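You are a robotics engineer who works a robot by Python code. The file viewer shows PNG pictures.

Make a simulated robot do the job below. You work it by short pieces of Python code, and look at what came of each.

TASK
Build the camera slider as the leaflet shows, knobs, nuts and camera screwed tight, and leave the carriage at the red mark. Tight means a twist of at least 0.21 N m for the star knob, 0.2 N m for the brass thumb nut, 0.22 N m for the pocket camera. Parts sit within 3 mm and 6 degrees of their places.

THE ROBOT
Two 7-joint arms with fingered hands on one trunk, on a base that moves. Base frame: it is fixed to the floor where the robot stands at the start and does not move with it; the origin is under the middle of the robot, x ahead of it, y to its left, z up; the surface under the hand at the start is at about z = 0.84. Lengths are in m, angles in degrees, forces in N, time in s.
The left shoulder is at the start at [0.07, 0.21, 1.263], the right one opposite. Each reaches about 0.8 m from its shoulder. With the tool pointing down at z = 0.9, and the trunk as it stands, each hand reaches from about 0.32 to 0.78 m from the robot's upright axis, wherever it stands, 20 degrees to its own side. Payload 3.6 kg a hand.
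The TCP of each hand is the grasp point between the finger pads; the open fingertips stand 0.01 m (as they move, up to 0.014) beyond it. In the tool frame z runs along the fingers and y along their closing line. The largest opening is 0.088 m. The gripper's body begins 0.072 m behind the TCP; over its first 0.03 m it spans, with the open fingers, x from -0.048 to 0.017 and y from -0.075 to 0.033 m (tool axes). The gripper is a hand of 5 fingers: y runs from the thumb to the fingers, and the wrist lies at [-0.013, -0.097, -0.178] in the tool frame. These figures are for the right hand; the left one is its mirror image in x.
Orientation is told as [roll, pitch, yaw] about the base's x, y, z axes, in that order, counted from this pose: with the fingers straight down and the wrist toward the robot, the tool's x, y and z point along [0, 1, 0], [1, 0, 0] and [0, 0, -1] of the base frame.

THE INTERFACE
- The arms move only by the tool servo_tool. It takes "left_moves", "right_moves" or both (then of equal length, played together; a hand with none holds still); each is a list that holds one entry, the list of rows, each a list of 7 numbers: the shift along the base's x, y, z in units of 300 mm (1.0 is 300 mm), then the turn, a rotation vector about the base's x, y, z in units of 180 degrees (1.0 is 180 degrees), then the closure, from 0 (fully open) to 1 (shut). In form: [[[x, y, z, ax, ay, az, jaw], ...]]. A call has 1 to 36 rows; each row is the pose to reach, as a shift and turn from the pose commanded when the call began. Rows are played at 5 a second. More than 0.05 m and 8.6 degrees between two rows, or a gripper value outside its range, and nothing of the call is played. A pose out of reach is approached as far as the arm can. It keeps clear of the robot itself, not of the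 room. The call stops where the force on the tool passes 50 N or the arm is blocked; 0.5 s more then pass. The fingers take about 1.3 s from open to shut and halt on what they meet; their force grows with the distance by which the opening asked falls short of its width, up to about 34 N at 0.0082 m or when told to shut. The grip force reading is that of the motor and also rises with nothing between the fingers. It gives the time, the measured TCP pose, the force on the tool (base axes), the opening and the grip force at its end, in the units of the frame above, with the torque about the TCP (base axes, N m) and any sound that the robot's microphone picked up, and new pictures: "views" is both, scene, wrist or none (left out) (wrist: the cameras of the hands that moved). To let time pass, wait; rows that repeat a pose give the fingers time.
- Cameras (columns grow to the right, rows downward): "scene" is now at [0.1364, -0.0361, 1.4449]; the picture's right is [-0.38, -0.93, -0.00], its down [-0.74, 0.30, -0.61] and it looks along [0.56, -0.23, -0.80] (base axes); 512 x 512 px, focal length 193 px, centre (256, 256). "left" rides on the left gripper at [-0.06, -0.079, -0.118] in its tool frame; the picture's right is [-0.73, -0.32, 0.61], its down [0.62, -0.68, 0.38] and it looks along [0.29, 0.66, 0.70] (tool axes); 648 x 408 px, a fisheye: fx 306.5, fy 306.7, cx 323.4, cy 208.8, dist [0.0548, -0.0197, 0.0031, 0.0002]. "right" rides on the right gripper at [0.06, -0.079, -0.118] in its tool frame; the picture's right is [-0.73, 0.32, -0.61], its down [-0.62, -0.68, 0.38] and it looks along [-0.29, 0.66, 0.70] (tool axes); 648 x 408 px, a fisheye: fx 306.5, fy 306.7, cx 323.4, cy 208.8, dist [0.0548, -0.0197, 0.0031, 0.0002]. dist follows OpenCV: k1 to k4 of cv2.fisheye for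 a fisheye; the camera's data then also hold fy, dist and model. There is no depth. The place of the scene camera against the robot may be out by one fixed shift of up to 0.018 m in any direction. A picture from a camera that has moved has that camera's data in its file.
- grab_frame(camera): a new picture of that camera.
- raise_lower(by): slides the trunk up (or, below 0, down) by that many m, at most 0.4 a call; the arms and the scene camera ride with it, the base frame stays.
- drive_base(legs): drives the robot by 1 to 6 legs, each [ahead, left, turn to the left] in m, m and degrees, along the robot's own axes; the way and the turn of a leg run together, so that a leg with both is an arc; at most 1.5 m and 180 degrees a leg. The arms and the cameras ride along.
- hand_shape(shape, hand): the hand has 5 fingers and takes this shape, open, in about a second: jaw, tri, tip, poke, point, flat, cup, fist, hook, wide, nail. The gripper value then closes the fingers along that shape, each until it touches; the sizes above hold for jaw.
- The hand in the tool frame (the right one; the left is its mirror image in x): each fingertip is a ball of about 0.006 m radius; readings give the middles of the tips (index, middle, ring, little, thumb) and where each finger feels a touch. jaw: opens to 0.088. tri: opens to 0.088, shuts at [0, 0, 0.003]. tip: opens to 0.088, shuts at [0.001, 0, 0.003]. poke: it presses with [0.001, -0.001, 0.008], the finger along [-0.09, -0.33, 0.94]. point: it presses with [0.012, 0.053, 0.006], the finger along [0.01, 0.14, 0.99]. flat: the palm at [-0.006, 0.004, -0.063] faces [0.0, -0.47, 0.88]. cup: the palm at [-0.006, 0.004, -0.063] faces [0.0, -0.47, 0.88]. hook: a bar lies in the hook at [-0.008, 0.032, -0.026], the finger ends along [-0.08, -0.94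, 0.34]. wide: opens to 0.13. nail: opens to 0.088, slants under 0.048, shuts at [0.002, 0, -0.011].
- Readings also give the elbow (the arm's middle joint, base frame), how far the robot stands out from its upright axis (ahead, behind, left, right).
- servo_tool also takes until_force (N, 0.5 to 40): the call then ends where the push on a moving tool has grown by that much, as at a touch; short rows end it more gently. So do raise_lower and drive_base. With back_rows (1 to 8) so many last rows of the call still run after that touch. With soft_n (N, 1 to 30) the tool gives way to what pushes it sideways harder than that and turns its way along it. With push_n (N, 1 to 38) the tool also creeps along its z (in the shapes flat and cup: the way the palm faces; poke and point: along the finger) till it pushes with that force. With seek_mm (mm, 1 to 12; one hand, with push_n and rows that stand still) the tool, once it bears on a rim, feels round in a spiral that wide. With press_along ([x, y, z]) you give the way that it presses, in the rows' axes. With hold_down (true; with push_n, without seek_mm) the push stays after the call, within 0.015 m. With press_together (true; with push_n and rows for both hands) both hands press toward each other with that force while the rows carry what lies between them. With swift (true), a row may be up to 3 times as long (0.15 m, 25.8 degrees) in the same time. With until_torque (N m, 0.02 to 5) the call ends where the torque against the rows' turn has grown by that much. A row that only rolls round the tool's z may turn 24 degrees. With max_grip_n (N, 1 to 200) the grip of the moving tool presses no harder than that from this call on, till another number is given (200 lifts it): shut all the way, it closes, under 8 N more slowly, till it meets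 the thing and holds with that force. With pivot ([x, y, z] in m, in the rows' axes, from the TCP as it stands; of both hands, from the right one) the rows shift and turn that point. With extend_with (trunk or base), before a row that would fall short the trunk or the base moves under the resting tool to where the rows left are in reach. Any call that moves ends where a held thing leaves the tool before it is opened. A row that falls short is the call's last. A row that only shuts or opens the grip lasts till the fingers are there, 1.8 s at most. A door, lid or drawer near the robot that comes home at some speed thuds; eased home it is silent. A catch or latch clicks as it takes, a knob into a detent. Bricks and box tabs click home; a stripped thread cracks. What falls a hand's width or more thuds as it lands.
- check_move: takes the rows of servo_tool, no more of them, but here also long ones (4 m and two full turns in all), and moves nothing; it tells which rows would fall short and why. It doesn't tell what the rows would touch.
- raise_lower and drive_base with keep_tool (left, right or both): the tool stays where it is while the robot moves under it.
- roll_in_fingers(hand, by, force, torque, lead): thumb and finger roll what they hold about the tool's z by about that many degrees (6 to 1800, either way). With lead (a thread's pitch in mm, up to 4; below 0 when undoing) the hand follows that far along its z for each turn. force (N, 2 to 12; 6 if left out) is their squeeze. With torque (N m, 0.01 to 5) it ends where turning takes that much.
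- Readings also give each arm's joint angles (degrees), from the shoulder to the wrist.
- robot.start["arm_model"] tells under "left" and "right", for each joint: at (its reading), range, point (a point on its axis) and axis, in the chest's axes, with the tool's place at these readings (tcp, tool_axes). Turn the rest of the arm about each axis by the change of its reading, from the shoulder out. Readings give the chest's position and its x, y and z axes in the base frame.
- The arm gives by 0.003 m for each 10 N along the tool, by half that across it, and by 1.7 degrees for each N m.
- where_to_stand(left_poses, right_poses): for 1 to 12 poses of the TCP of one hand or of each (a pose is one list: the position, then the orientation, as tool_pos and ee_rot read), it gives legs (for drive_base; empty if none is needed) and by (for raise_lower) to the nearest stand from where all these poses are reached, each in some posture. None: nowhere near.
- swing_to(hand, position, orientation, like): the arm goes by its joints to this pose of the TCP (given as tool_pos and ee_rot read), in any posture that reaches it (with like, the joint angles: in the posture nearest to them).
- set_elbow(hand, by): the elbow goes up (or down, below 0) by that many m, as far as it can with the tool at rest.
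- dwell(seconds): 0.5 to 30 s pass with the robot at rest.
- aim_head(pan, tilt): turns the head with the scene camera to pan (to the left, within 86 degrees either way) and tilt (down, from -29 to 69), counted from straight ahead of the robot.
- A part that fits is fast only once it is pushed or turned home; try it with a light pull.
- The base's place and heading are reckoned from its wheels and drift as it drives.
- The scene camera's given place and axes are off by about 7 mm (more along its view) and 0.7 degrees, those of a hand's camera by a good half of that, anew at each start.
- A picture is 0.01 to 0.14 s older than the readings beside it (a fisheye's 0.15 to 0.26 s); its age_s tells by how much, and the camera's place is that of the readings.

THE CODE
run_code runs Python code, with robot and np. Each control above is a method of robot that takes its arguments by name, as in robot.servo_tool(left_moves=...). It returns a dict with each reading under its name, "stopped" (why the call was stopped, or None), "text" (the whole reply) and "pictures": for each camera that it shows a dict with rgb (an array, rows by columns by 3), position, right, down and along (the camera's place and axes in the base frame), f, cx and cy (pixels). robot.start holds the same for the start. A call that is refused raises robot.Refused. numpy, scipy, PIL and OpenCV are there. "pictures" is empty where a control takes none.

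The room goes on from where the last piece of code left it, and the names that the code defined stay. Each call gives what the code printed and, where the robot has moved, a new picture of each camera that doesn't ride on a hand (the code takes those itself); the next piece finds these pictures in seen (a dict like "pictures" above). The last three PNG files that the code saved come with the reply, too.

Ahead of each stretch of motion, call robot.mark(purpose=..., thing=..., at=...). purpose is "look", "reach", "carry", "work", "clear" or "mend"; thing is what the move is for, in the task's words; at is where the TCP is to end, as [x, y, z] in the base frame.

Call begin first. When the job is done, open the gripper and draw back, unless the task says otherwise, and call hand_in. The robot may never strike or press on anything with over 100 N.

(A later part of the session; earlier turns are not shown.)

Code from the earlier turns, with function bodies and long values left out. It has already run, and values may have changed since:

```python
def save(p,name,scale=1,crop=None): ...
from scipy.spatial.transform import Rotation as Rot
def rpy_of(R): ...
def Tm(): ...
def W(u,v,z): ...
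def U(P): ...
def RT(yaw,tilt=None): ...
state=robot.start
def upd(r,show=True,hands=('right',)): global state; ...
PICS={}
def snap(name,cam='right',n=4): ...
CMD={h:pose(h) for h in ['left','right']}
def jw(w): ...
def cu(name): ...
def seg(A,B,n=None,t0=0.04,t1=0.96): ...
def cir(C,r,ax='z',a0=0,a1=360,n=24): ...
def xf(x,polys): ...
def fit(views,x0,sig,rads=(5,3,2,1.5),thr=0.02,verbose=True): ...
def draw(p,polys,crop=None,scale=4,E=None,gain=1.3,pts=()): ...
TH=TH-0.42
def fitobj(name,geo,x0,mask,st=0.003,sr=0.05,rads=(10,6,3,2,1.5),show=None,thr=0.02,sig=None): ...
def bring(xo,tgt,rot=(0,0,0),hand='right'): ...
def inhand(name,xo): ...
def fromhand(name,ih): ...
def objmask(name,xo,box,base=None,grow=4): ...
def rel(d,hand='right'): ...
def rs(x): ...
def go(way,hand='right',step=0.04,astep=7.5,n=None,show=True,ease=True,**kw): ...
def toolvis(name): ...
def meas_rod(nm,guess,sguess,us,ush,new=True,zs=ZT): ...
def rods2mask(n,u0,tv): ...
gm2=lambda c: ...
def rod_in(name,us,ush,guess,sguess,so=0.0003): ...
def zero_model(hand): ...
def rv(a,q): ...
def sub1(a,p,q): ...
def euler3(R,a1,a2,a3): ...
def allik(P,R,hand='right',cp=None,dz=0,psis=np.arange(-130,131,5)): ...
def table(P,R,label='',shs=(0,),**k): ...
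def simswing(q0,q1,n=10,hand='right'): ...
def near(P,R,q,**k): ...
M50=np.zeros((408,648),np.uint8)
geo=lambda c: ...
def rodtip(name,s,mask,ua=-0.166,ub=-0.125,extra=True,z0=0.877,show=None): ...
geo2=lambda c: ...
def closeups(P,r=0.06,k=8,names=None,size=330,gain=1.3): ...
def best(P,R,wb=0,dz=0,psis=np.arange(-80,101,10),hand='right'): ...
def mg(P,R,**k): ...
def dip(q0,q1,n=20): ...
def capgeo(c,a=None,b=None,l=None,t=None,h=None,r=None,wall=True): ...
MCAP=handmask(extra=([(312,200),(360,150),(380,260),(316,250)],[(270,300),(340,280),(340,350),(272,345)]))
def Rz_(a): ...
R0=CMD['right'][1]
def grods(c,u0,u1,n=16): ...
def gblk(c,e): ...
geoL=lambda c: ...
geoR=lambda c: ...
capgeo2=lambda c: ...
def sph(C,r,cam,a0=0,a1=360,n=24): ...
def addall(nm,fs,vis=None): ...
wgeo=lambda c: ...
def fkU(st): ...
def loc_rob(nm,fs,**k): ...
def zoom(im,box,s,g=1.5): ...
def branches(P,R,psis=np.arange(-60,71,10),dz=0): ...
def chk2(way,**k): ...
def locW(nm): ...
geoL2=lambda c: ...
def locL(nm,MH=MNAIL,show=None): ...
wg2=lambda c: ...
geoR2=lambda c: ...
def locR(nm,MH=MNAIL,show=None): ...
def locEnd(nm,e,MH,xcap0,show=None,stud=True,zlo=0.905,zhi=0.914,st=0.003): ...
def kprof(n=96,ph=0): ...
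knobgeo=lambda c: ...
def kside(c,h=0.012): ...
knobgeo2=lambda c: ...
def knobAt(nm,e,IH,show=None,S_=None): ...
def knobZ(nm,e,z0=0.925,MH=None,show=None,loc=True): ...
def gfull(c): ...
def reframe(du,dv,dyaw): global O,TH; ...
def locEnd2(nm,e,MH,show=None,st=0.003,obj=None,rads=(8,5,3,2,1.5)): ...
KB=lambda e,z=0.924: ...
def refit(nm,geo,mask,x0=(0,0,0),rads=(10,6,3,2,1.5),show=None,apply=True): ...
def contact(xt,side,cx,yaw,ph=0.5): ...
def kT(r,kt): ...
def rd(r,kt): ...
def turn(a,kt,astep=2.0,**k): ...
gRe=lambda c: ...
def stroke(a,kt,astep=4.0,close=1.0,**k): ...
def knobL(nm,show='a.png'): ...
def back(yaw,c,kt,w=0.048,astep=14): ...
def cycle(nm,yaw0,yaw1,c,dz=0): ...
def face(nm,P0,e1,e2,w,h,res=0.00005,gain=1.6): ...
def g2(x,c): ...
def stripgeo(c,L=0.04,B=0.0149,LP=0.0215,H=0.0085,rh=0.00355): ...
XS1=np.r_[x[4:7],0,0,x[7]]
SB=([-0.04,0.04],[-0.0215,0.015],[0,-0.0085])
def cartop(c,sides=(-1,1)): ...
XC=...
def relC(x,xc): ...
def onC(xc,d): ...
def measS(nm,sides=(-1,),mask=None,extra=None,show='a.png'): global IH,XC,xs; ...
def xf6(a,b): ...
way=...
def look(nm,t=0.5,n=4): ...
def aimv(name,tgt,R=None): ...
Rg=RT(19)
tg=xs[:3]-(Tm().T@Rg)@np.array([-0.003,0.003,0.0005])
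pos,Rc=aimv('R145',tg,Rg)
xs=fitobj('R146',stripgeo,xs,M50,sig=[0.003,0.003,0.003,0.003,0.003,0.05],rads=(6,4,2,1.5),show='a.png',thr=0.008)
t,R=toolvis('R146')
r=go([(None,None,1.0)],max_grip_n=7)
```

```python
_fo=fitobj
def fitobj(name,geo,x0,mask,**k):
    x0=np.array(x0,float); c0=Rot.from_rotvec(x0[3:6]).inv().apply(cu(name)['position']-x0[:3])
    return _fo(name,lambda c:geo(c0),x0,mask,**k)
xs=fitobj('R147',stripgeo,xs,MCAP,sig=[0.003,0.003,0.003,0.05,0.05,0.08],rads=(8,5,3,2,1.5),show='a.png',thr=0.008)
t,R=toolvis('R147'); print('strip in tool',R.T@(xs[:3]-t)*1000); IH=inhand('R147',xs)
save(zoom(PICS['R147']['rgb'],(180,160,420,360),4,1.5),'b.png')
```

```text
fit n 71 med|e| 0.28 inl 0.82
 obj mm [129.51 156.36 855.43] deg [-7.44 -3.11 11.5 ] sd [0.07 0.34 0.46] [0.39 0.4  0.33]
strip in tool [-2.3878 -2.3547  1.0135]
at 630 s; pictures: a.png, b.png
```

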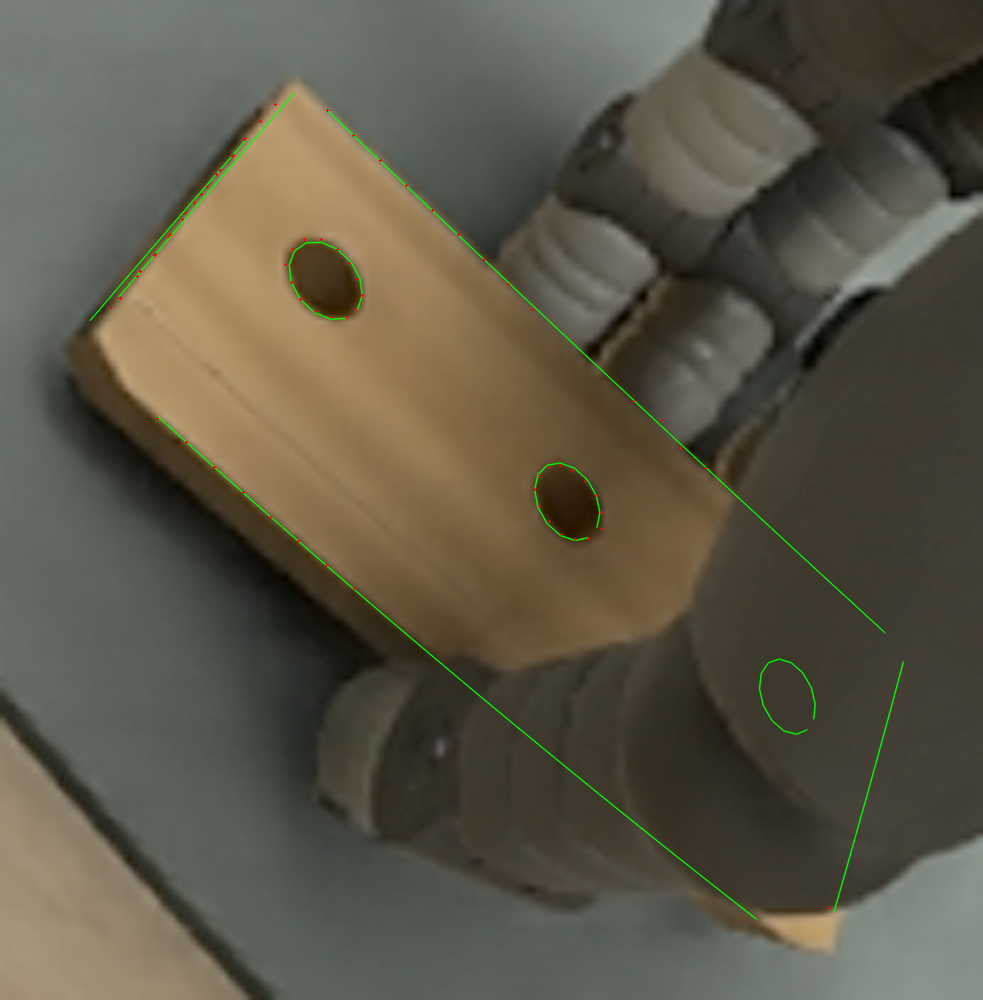

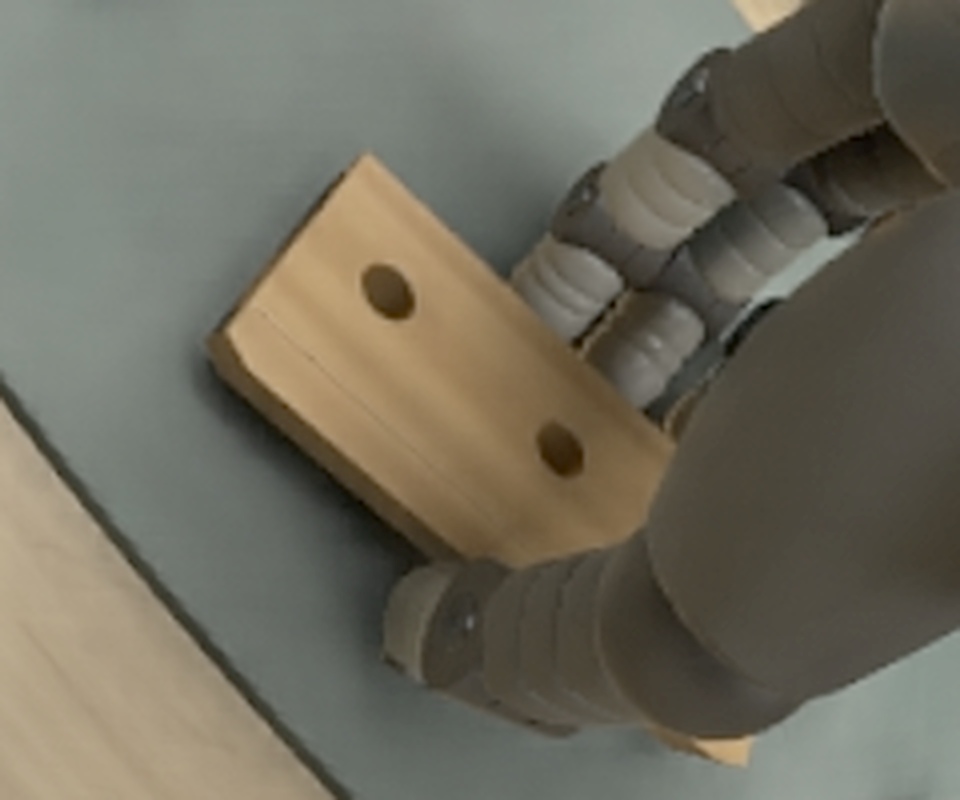

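```python
def stripgeo2(c):
    G=stripgeo(c,H=0.0092)
    if c[1]<-0.015 and (-(c[1]+0.015))*0.0092>(c[2]+0.0092)*0.0065: G.append(seg((-0.036,-0.015,-0.0092),(0.036,-0.015,-0.0092),24))
    return G
look('R148'); print(state['right_grip_width'],state['right_fingertips'],state.get('right_touch'))
for nm in('R147','R148'):
    x0=np.r_[xs[:2],xs[2]+0.003,np.radians([-15,-3,13])]
    x1=fitobj(nm,stripgeo2,x0,MCAP,sig=[0.005,0.005,0.005,0.2,0.2,0.1],rads=(8,5,3,2,1.5),show='a.png',thr=0.008)
    t,R=toolvis(nm); print('strip in tool',R.T@(x1[:3]-t)*1000, Rot.from_rotvec(x1[3:]).as_euler('xyz',degrees=True))
```

```text
0.0272 [[0.005, 0.0184, 0.004], [-0.0087, 0.018, 0.0029], [-0.0231, 0.0171, 0.0016], [-0.0365, 0.014, -0.0097], [0.0013, -0.0235, 0.0027]] [[0.0058, 0.0159, 0.0047], [-0.0091, 0.0143, 0.0019], [-0.0227, 0.0123, 0.0016], None, [0.0002, -0.0193, 0.0018]]
fit n 80 med|e| 0.27 inl 0.85
 obj mm [129.53 156.55 855.28] deg [-7.27 -3.51 11.31] sd [0.07 0.31 0.42] [0.38 0.41 0.33]
strip in tool [-2.4676 -2.1777  1.1644] [-7.5714 -2.7621 11.507 ]
fit n 67 med|e| 0.22 inl 0.82
 obj mm [128.8  157.93 857.17] deg [-9.48 -3.03 10.17] sd [0.07 0.38 0.5 ] [0.4  0.46 0.4 ]
strip in tool [-2.1196 -0.6762 -0.6876] [-9.7025 -2.161  10.3776]
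at 631 s; pictures: scene, a.png
```

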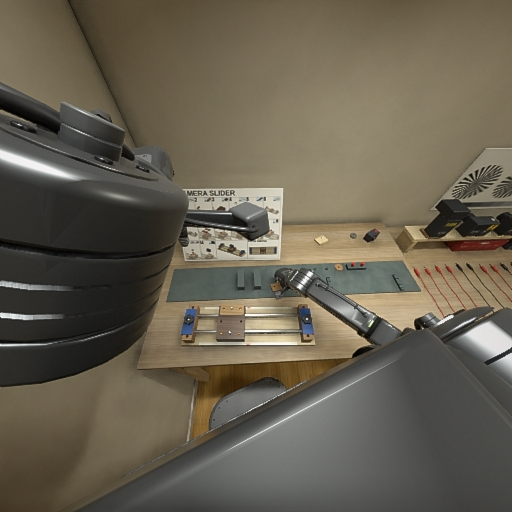

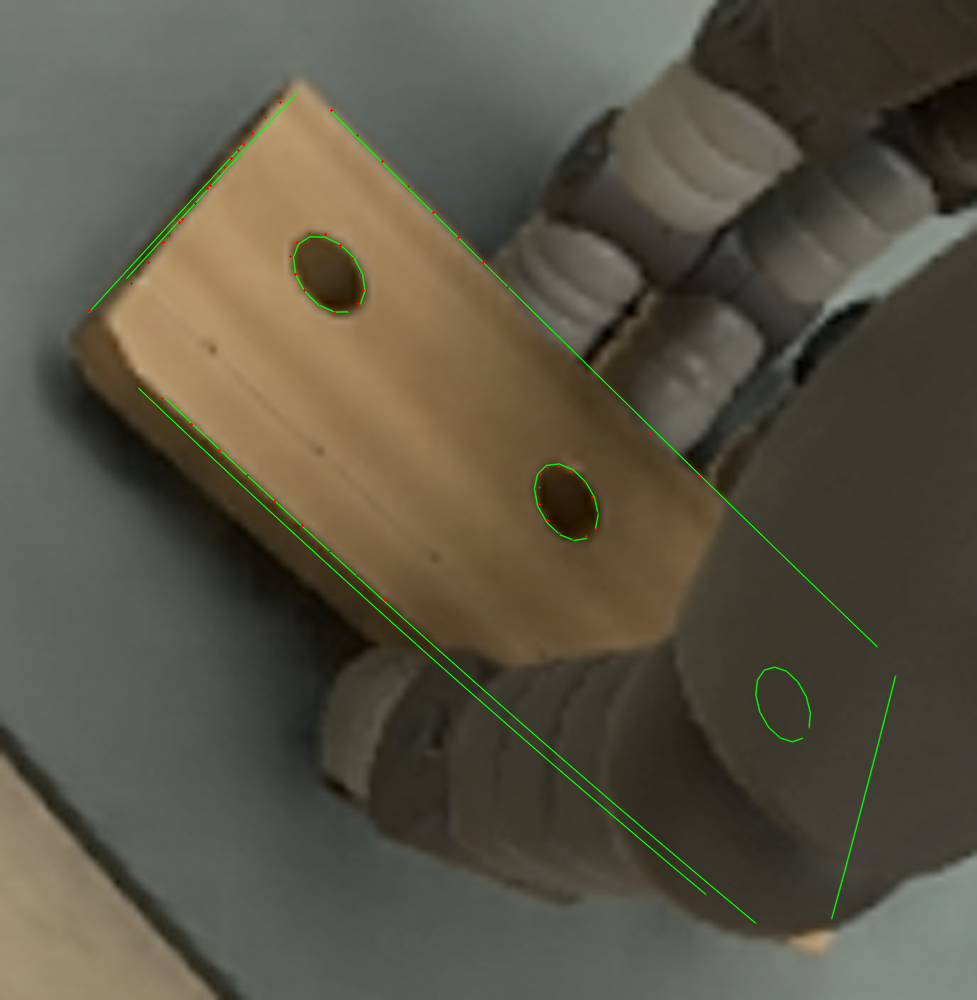

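```python
snap('R149',n=1)
robot.mark(purpose='mend',thing='wooden strip (near)',at=[float(x) for x in CMD['right'][0]])
r=go([(None,None,jw(0.047))],show=True)
look('R150')
save(np.hstack([zoom(PICS[n]['rgb'],(180,160,420,360),2.8,1.5) for n in('R149','R150')]),'b.png')
xs=fitobj('R150',stripgeo,np.r_[0.128,0.159,0.8553,0,0,np.radians(12)],M50,sig=[0.005,0.005,0.002,0.003,0.003,0.1],rads=(12,8,5,3,2,1.5),show='a.png',thr=0.008)
t,R=toolvis('R150'); print('strip in tool',R.T@(xs[:3]-t)*1000)
for y in (-30,-10,10,100): table(W(xs[0],xs[1],0.855),RT(y),'yaw %d'%y)
```

```text
t 632.4 stopped: None
  right uvz [0.1248 0.1578 0.8554] rot [-0.2 -0.2 19.1] F(uvz) [ 0.4 -0.   0.8] T [0.01 0.02 0.02] w 0.0494 gf 0.0 q [-5.8, 33.8, -20.2, 100.9, 9.3, -50.1, 33.6]
   left_mean force : [-0.09, 0.14, -0.03]
   right_mean force : [-0.3, 0.1, 0.16]
   right joints allow a turn about the tool's z of : [70.0, -210.0]
  err mm [ 0.1 -0.3  0.2] deg [0.19 0.07 0.  ] chest z 1.3586 elbow [ 0.3571 -0.1465  1.0943]
fit n 64 med|e| 0.15 inl 0.95
 obj mm [128.27 157.07 855.42] deg [ 0.05  0.06 14.35] sd [0.06 0.24 0.32] [0.16 0.16 0.25]
strip in tool [-1.4303 -1.2554  0.9223]
yaw -30
   sh0 N psi -105..-50 best -85 mg 14 [ -4.  -6.   4.  97. -34. -67.  52.] [ 0.18 -0.21  1.05]
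   sh0 N psi 20..55 best 45 mg 10 [  72.   37. -132.   97.   31.  -71.  148.] [0.28 0.08 1.26]
   sh0 F psi -105..-50 best -85 mg 14 [  -4.   -6.    4.   97.  146.   67. -128.] [ 0.18 -0.21  1.05]
   sh0 F psi 20..55 best 45 mg 10 [  72.   37. -132.   97. -149.   71.  -32.] [0.28 0.08 1.26]
yaw -10
   sh0 N psi -105..50 best -80 mg 21 [ -8.  -0.   4. 100. -18. -60.  32.] [ 0.21 -0.22  1.05]
   sh0 F psi -105..-80 best -100 mg 5 [  -5.  -15.   18.  100.  159.   54. -165.] [ 0.14 -0.23  1.06]
yaw 10
   sh0 N psi -110..50 best 25 mg 30 [  55.   54. -111.  101.    4.  -51.  109.] [0.36 0.03 1.24]
yaw 100
   sh0 N psi -55..35 best 10 mg 42 [ 47.  54. -88.  75. 122. -38. -89.] [0.37 0.02 1.22]
   sh0 F psi -55..45 best 15 mg 45 [ 52.  54. -96.  75. -52.  36.  88.] [0.36 0.02 1.23]
at 633 s; pictures: scene, b.png, a.png
```

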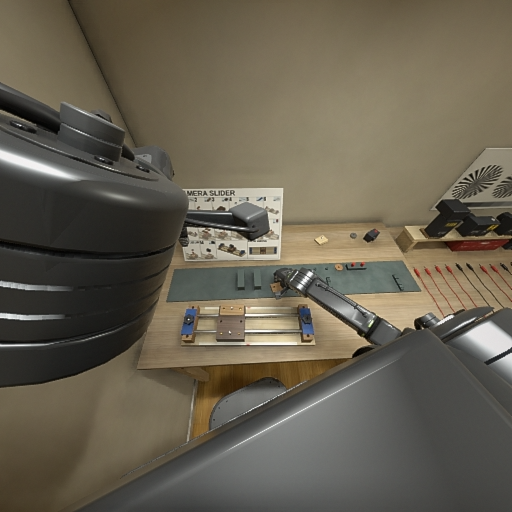

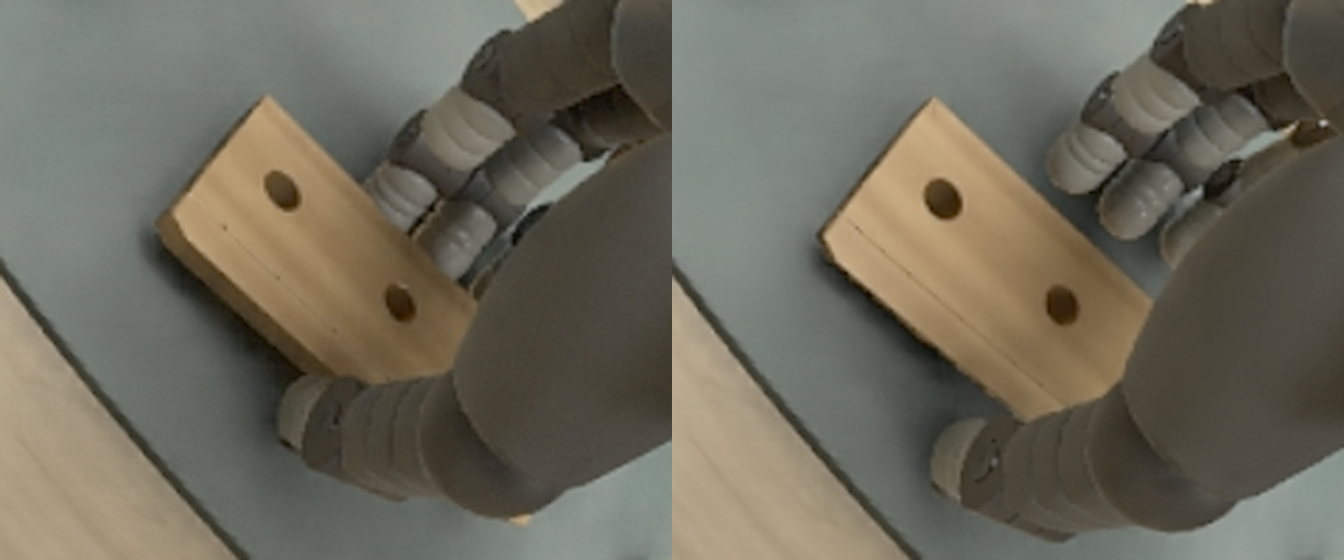

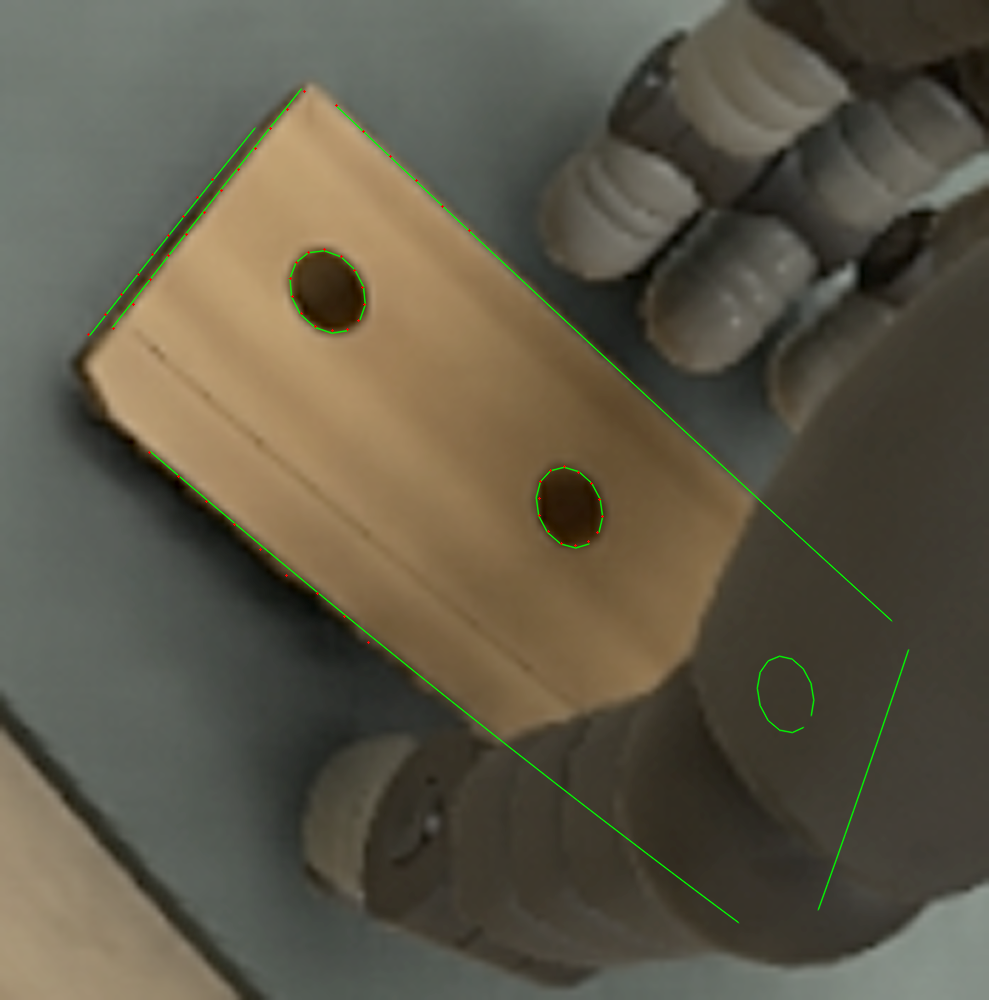

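```python
p0,R0=CMD['right']; Rc=R0@Rot.from_rotvec(np.radians([2.5,0,0])).as_matrix()
print('thumb dz',((Rc-R0)@np.array([0,-0.023,0.003]))[2]*1000)
pos=p0+R0@np.array([0,-0.002,0])+[0,0,0.0014]
go([(pos,Rc,jw(0.045))],show=False,ease=False); r=go([(None,None,1.0)],max_grip_n=4); print(r['right_fingertips'])
snap('R151',n=2)
xs=fitobj('R151',stripgeo,xs,MCAP,sig=[0.005,0.005,0.003,0.1,0.1,0.1],rads=(8,5,3,2,1.5),show='a.png',thr=0.008)
t,R=toolvis('R151'); print('strip in tool',R.T@(xs[:3]-t)*1000); IH=inhand('R151',xs)
```

```text
thumb dz 1.0060951151440747
t 635.0 stopped: None
  right uvz [0.1253 0.155  0.8572] rot [ 0.2  2.4 19.1] F(uvz) [ 0.3 -0.8  0.6] T [-0.01  0.01 -0.01] w 0.0329 gf 4.1 q [-4.7, 34.5, -20.7, 101.0, 12.3, -52.8, 32.7]
   left_mean force : [0.05, -0.15, 0.09]
   right_mean force : [-0.08, -0.26, 0.01]
   right_touch : [[0.0066, 0.0182, 0.0029], [-0.0084, 0.0176, 0.0028], [-0.0227, 0.0151, 0.0012], None, [-0.0002, -0.0186, 0.0022]]
   right joints allow a turn about the tool's z of : [70.0, -200.0]
  err mm [-0.1 -1.2  0.6] deg [-0.04  0.41 -0.01] chest z 1.3586 elbow [ 0.3608 -0.1413  1.0977]
[[0.0048, 0.022, 0.0027], [-0.0086, 0.0217, 0.0038], [-0.0228, 0.0198, 0.0008], [-0.0361, 0.0187, -0.0095], [-0.0008, -0.0241, 0.0012]]
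fit n 70 med|e| 0.21 inl 0.83
 obj mm [128.48 157.88 853.47] deg [ 2.35 -2.11 12.16] sd [0.07 0.32 0.49] [0.58 0.5  0.33]
strip in tool [-2.423   0.7358  3.4536]
at 635 s; pictures: scene, a.png
```

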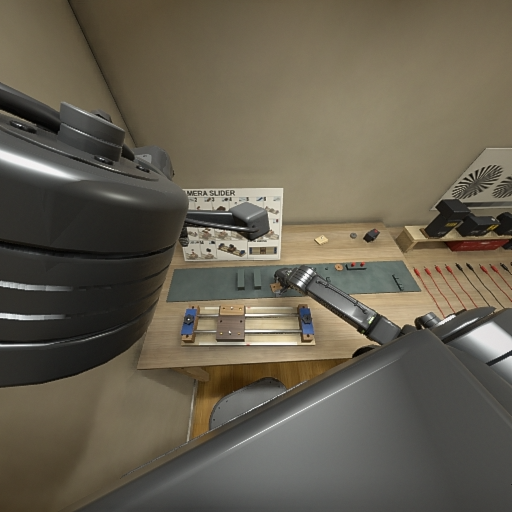

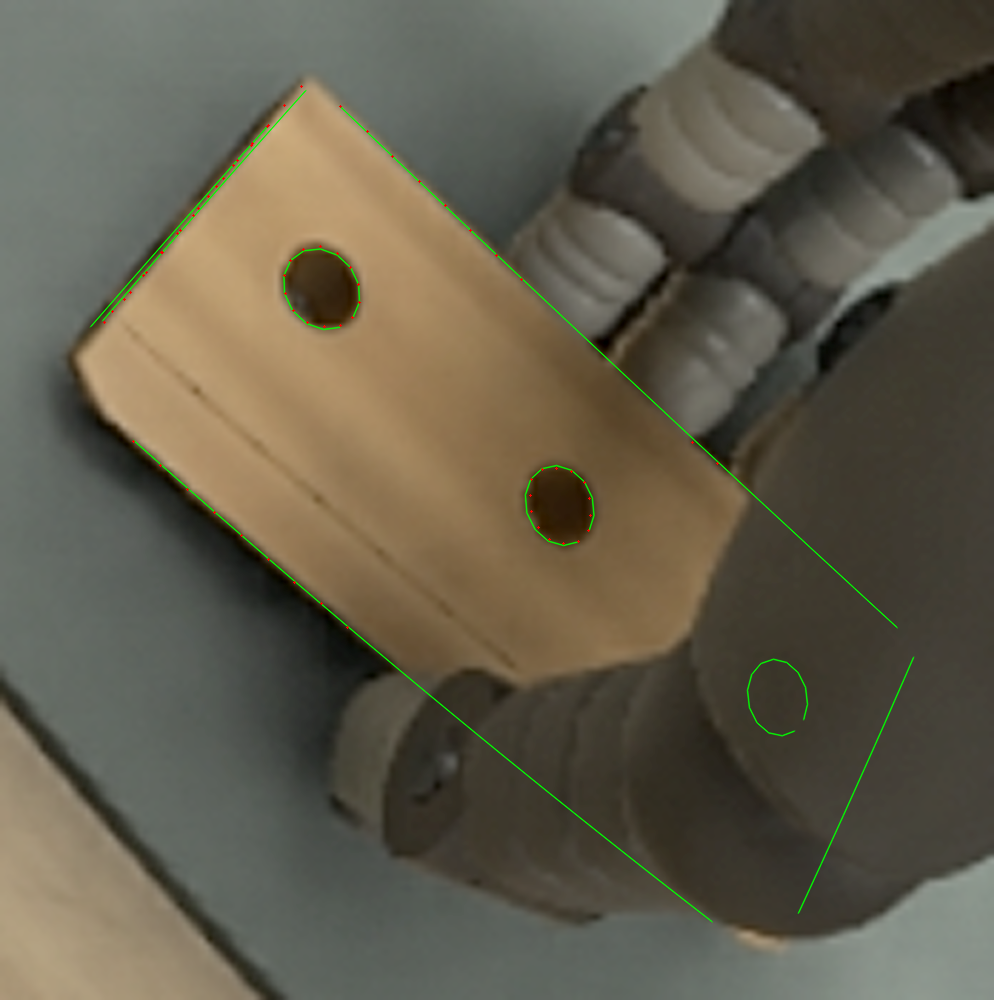

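```python
p0,R0=CMD['right']; kt=np.array([-0.002,0.001,0]); c=p0+R0@kt; way=[]
for i in range(1,12):
    Rn=Rz_(85*i/11)@R0; way.append((c-Rn@kt+[0,0,min(i,2)*0.0015],Rn,None))
robot.mark(purpose='carry',thing='wooden strip (near)',at=[float(x) for x in way[-1][0]])
r=go(way,astep=8.5); look('R152')
x0=fromhand('R152',IH)
xs=fitobj('R152',stripgeo,x0,MCAP,sig=[0.003,0.003,0.003,0.1,0.1,0.1],rads=(6,4,3,2,1.5),thr=0.008)
t,R=toolvis('R152'); print('strip in tool',R.T@(xs[:3]-t)*1000, np.degrees((Rot.from_rotvec(x0[3:]).inv()*Rot.from_rotvec(xs[3:])).as_rotvec()),state['right_grip_width'])
save(np.hstack([zoom(PICS[n]['rgb'],(180,160,420,360),2.8,1.5) for n in('R151','R152')]),'b.png')
```

```text
t 638.5 stopped: None
  right uvz [0.1281 0.1541 0.8608] rot [ -0.    2.6 103.9] F(uvz) [-0.4  0.1  0.2] T [ 0.01 -0.01 -0.04] w 0.0311 gf 4.0 q [23.4, 48.2, -47.1, 77.5, 90.6, -57.7, -79.8]
   right_touch : [[0.0068, 0.0182, 0.003], [-0.0089, 0.016, 0.0042], [-0.0229, 0.015, 0.0031], None, [0.0, -0.02, 0.0016]]
   right joints allow a turn about the tool's z of : [150.0, -130.0]
  err mm [-0.3 -2.   1.2] deg [-0.17 -0.15 -0.2 ] chest z 1.3584 elbow [ 0.3692 -0.0294  1.1661]
fit n 64 med|e| 0.18 inl 0.88
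 obj mm [124.67 155.49 856.06] deg [ 1.83  0.25 97.23] sd [0.32 0.09 0.48] [0.71 0.55 0.32]
strip in tool [-2.7498  1.9377  4.3484] [-0.6437  1.3479  0.0737] 0.0311
at 639 s; pictures: scene, b.png
```

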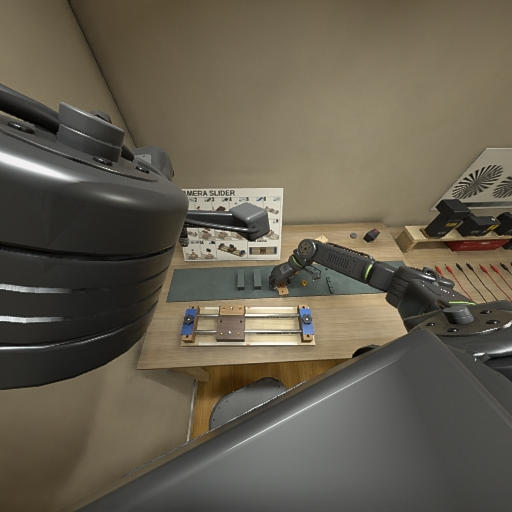

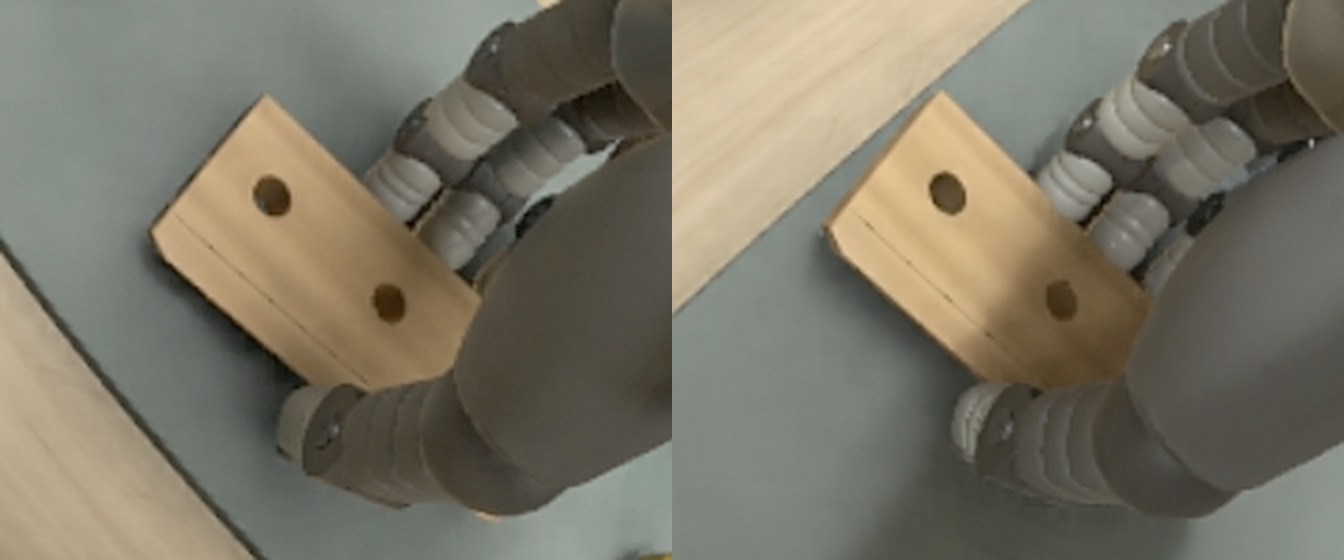

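```python
IH=inhand('R152',xs)
xs_=xs.copy(); xs_[3:]=Rot.from_euler('z',97.2,degrees=True).as_rotvec()
pos,Rc=bring(xs_,onC(XC,[0,-0.04,0.044]),rot=(0,0,180+np.degrees(XC[5]))); print(U(pos),rpy_of(Rc)[2]-TH)
R0=CMD['right'][1]
way=[(rel([0,0,0.012]),None,None,0.006),(rel([-0.02,-0.03,0.06]),Rz_(15)@R0,None,0.025),(W(0.04,0.02,0.948),Rz_(50)@R0,None,0.03),(pos+[0,0,0.003],Rc,None,0.03),(pos,Rc,None)]
r=chk2(way+[(pos-[0,0,0.036],Rc,None)],astep=7); print(r['text'])
table(pos-[0,0,0.036],Rc)
```

```text
[-0.0533 -0.0325  0.9454] 185.58682747739726
17 every row is in reach
every row is in reach
right fingertips at the last pose, as now bent (base frame): [[0.406, -0.03, 0.907], [0.411, -0.017, 0.906], [0.416, -0.004, 0.91], [0.421, 0.007, 0.921], [0.452, -0.038, 0.909]]

   sh0 N psi 15..70 best 45 mg 24 [  75.   16. -122.   89.  115.  -57. -106.] [0.16 0.08 1.27]
   sh0 F psi 15..70 best 45 mg 24 [  75.   16. -122.   89.  -65.   57.   74.] [0.16 0.08 1.27]
at 639 s; pictures: scene
```

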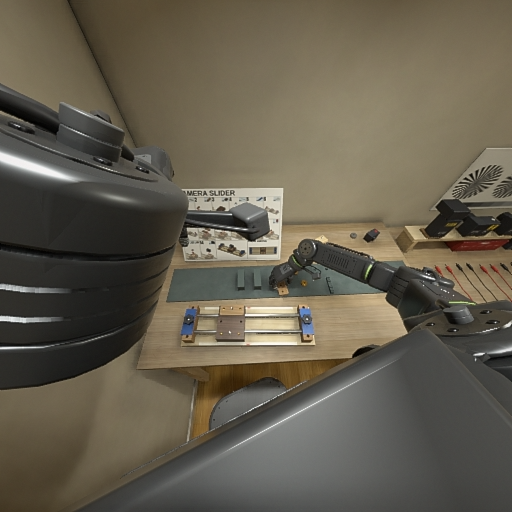

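```python
robot.mark(purpose='carry',thing='wooden strip (near)',at=[float(x) for x in pos-[0,0,0.036]])
r=go(way,astep=6.5); look('R153',0.6); p=cu('R153'); xs=fromhand('R153',IH)
FS=np.array([0,0.04,0.0093,0,0,0])
save(draw(p,xf(xs,stripgeo([-0.1,-0.1,0.1]))+xf(XC,cartop(p['position']-XC[:3]))+xf(xf6(XC,FS),stripgeo([0.,-0.1,0.1])),crop=(60,60,460,408),scale=2.8,gain=1.3),'a.png')
```

```text
t 644.1 stopped: None
  right uvz [-0.0523 -0.0344  0.9474] rot [  -0.1    2.5 -174.4] F(uvz) [ 0.9  0.8 -0.5] T [-0.04 -0.01  0.  ] w 0.0308 gf 3.7 q [68.2, 22.9, -105.5, 96.1, 102.9, -69.8, -97.2]
   right_touch : [[0.0061, 0.0184, 0.003], [-0.0092, 0.0176, 0.0036], [-0.0224, 0.0143, 0.0032], None, [0.0005, -0.0193, 0.0011]]
   right joints allow a turn about the tool's z of : [180.0, -140.0]
  err mm [ 1.1 -1.9  2. ] deg [ 0.01 -0.1  -0.  ] chest z 1.359 elbow [0.1924 0.0779 1.2418]
at 645 s; pictures: scene, a.png
```

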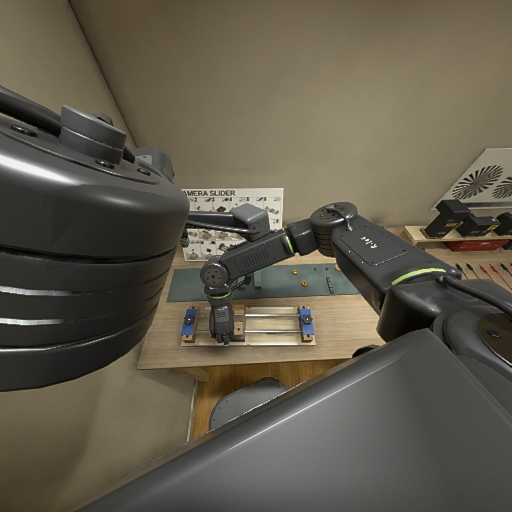

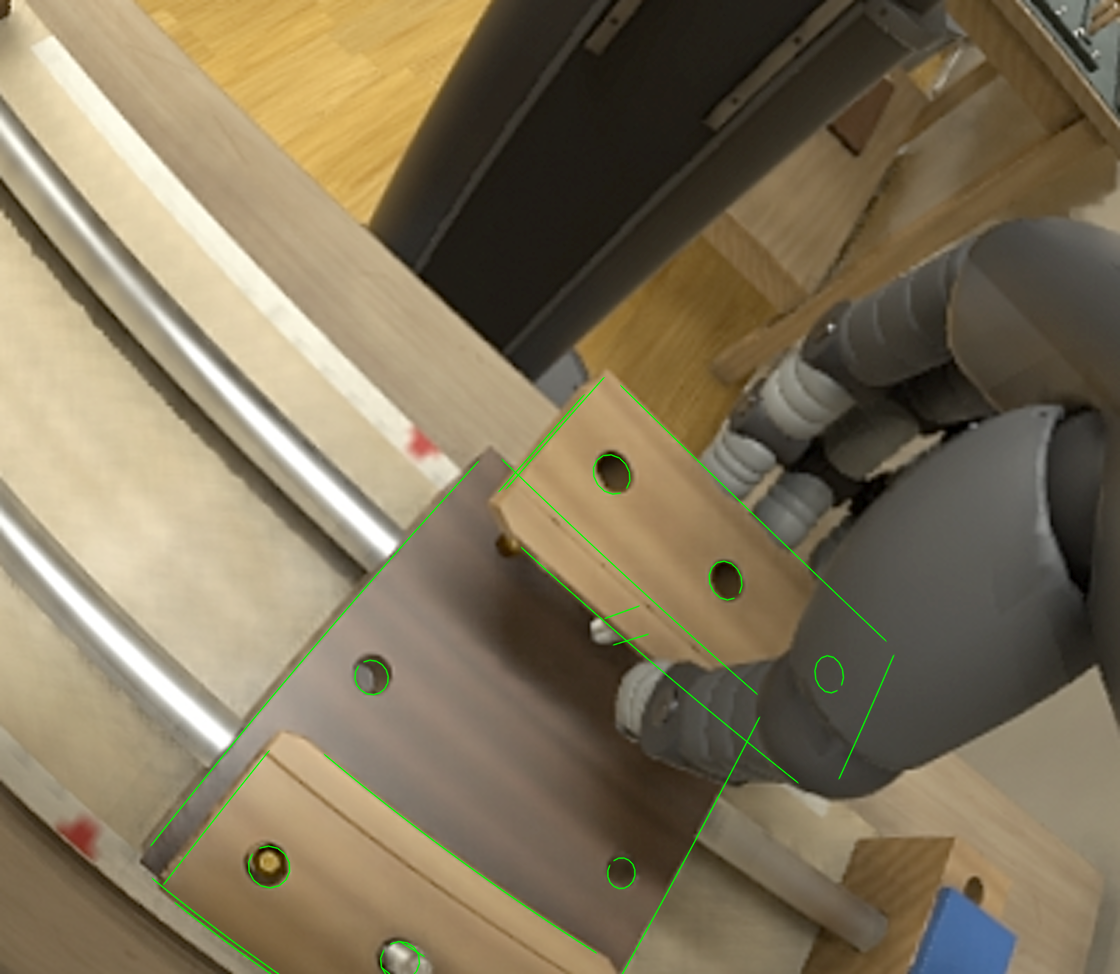

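```python
def striptop(c,L=0.04,B=0.0149,LP=0.0215,rh=0.00355):
    return [seg((-L,B,0),(L,B,0),24),seg((-L+0.005,-LP,0),(L-0.005,-LP,0),24),seg((-L,-0.017,0),(-L,B,0),14),seg((L,-0.017,0),(L,B,0),14)]+[cir((x,0,0),rh,n=18) for x in(-0.028,0,0.028)]
def measN(nm,mask=MCAP,show='a.png',st=0.003):
    global XC,xs,IH
    xs=fromhand(nm,IH); M=objmask(nm,xs,SB,mask,2); M2=objmask(nm,xf6(XC,FS),SB,M,2); p=cu(nm); c=p['position']; c0=c-XC[:3]
    gA=lambda x,c:xf(x,cartop(c0,())); gB=lambda x,c:xf(xf6(x,FS),striptop(c)[1:4]+striptop(c)[6:])
    XC,sd,E=fit([(lambda x:p,gA,M2),(lambda x:p,gB,M)],XC,[st]*3+[0.01,0.01,0.02],rads=(6,4,2,1.5),thr=0.01); print(' car',XC[:3]*1000,np.degrees(XC[3:]),sd[:3]*1000)
    xs=fitobj(nm,striptop,xs,mask,sig=[0.001,0.001,0.001,0.03,0.03,0.03],rads=(3,2,1.5),thr=0.006); IH=inhand(nm,xs)
    rr=relC(xf6(xs,np.r_[0,0,0,0,0,np.pi]),XC); print('strip rel carriage',rr)
    if show: save(draw(p,gA(XC,c)+gB(XC,c)+xf(xs,striptop(c))+xf(XC,[cir((0,-0.04,0),0.003),cir((0.028,-0.04,0),0.003)]),crop=(100,160,400,408),scale=4,gain=1.5),show)
    return rr
rr=measN('R153')
```

```text
fit n 103 med|e| 0.20 inl 0.81
 car [-53.9088   2.221  898.5805] [ 0.0181 -0.0027 -1.011 ] [0.0952 0.0997 0.3503]
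fit n 67 med|e| 0.18 inl 0.90
 obj mm [-54.79 -39.99 943.97] deg [  0.34  -0.99 178.36] sd [0.16 0.29 0.44] [1.16 0.85 0.53]
strip rel carriage [ -0.1384 -42.2106  45.4061   0.6183   0.2241  -0.6305]
at 645 s; pictures: a.png
```

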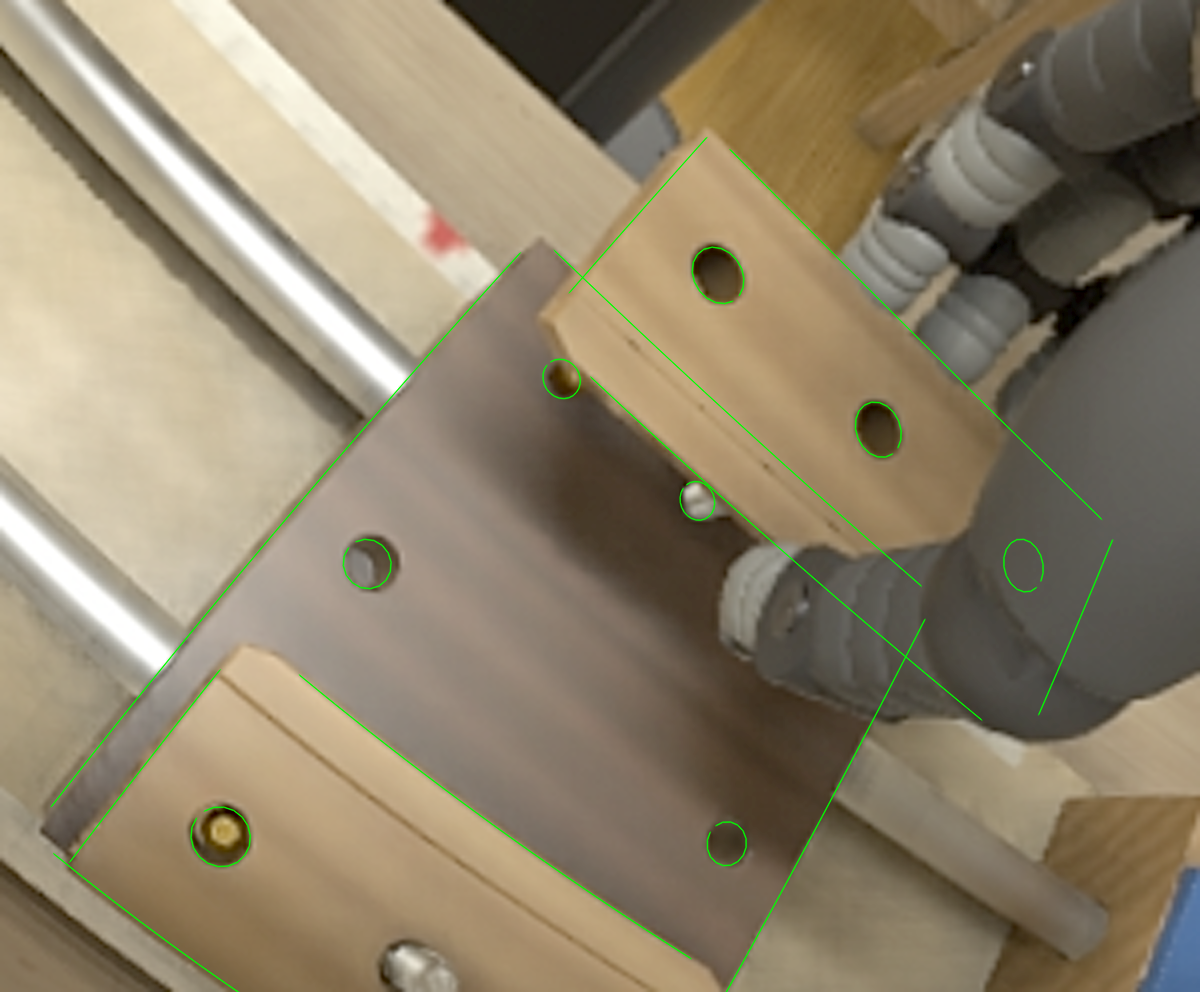

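```python
def measN(nm,mask=MCAP,show='a.png',st=0.003):
    global XC,xs,IH
    xs=fromhand(nm,IH); M=objmask(nm,xs,SB,mask,2); M2=objmask(nm,xf6(XC,FS),SB,M,2); p=cu(nm); c=p['position']; c0=c-XC[:3]
    g0=cartop(c0,()); g0=g0[:3]+[cir((s*0.033,0,0),0.00345,n=24) for s in(-1,1)]
    gA=lambda x,c:xf(x,g0); gB=lambda x,c:xf(xf6(x,FS),striptop(c)[1:2]+striptop(c)[6:])
    XC,sd,E=fit([(lambda x:p,gA,M2),(lambda x:p,gB,M)],XC,[st]*3+[0.005,0.005,0.02],rads=(4,3,2,1.5),thr=0.006); print(' car',XC[:3]*1000,np.degrees(XC[3:]),sd[:3]*1000)
    xs=fitobj(nm,striptop,xs,mask,sig=[0.001,0.001,0.001,0.03,0.03,0.03],rads=(3,2,1.5),thr=0.006); IH=inhand(nm,xs)
    rr=relC(xf6(xs,np.r_[0,0,0,0,0,np.pi]),XC); print('strip rel carriage',rr)
    if show: save(draw(p,gA(XC,c)+gB(XC,c)+xf(xs,striptop(c))+xf(XC,[cir((0,-0.04,0),0.003),cir((0.028,-0.04,0),0.003),cir((0,0.04,0.021),0.002)]),crop=(100,160,400,408),scale=4,gain=1.5),show)
    return rr
rr=measN('R153',show='b.png')
xs_=xs.copy(); xs_[3:]=[0,0,Rot.from_rotvec(xs[3:]).as_euler('xyz')[2]]
pos,Rc=bring(xs_,onC(XC,[0,-0.04,0.033]),rot=(0,0,180+np.degrees(XC[5]))); print(U(pos)-U(CMD['right'][0]))
go([(pos,Rc,None,0.008)]); look('R154',0.6); rr=measN('R154')
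```

```text
fit n 95 med|e| 0.19 inl 0.84
 car [-53.9727   2.2159 898.5705] [-0.0357  0.013  -1.1404] [0.1158 0.0762 0.3137]
fit n 69 med|e| 0.17 inl 0.88
 obj mm [-54.47 -39.51 944.74] deg [ -1.8   -2.77 179.26] sd [0.16 0.28 0.42] [1.06 0.81 0.47]
strip rel carriage [  0.3263 -41.7602  46.1435   1.8146  -1.1437   0.4279]
[-0.0003  0.0017 -0.0132]
t 645.7 stopped: None
  right uvz [-0.0539 -0.0321  0.9355] rot [   0.     2.4 -174.9] F(uvz) [ 0.  -0.3  0.4] T [-0.01  0.01  0.  ] w 0.0308 gf 4.2 q [66.8, 22.4, -105.6, 93.6, 102.5, -69.3, -98.6]
   right_touch : [[0.0062, 0.0183, 0.0025], [-0.0091, 0.0164, 0.0037], [-0.0221, 0.0158, 0.0034], None, [0.0002, -0.0192, 0.0011]]
   right joints allow a turn about the tool's z of : [150.0, -140.0]
  err mm [-0.3 -1.4  3.3] deg [-0.08 -0.21 -0.1 ] chest z 1.359 elbow [0.1919 0.0771 1.2351]
fit n 93 med|e| 0.17 inl 0.82
 car [-54.0019   2.6232 898.0684] [-0.291   0.0902 -0.8247] [0.1219 0.0817 0.2994]
fit n 70 med|e| 0.15 inl 0.94
 obj mm [-54.47 -35.96 932.52] deg [ -3.85  -3.95 179.92] sd [0.13 0.26 0.38] [0.85 0.71 0.36]
strip rel carriage [  0.0362 -38.7644  34.2596   2.8257  -2.526    0.82  ]
at 646 s; pictures: scene, b.png, a.png
```

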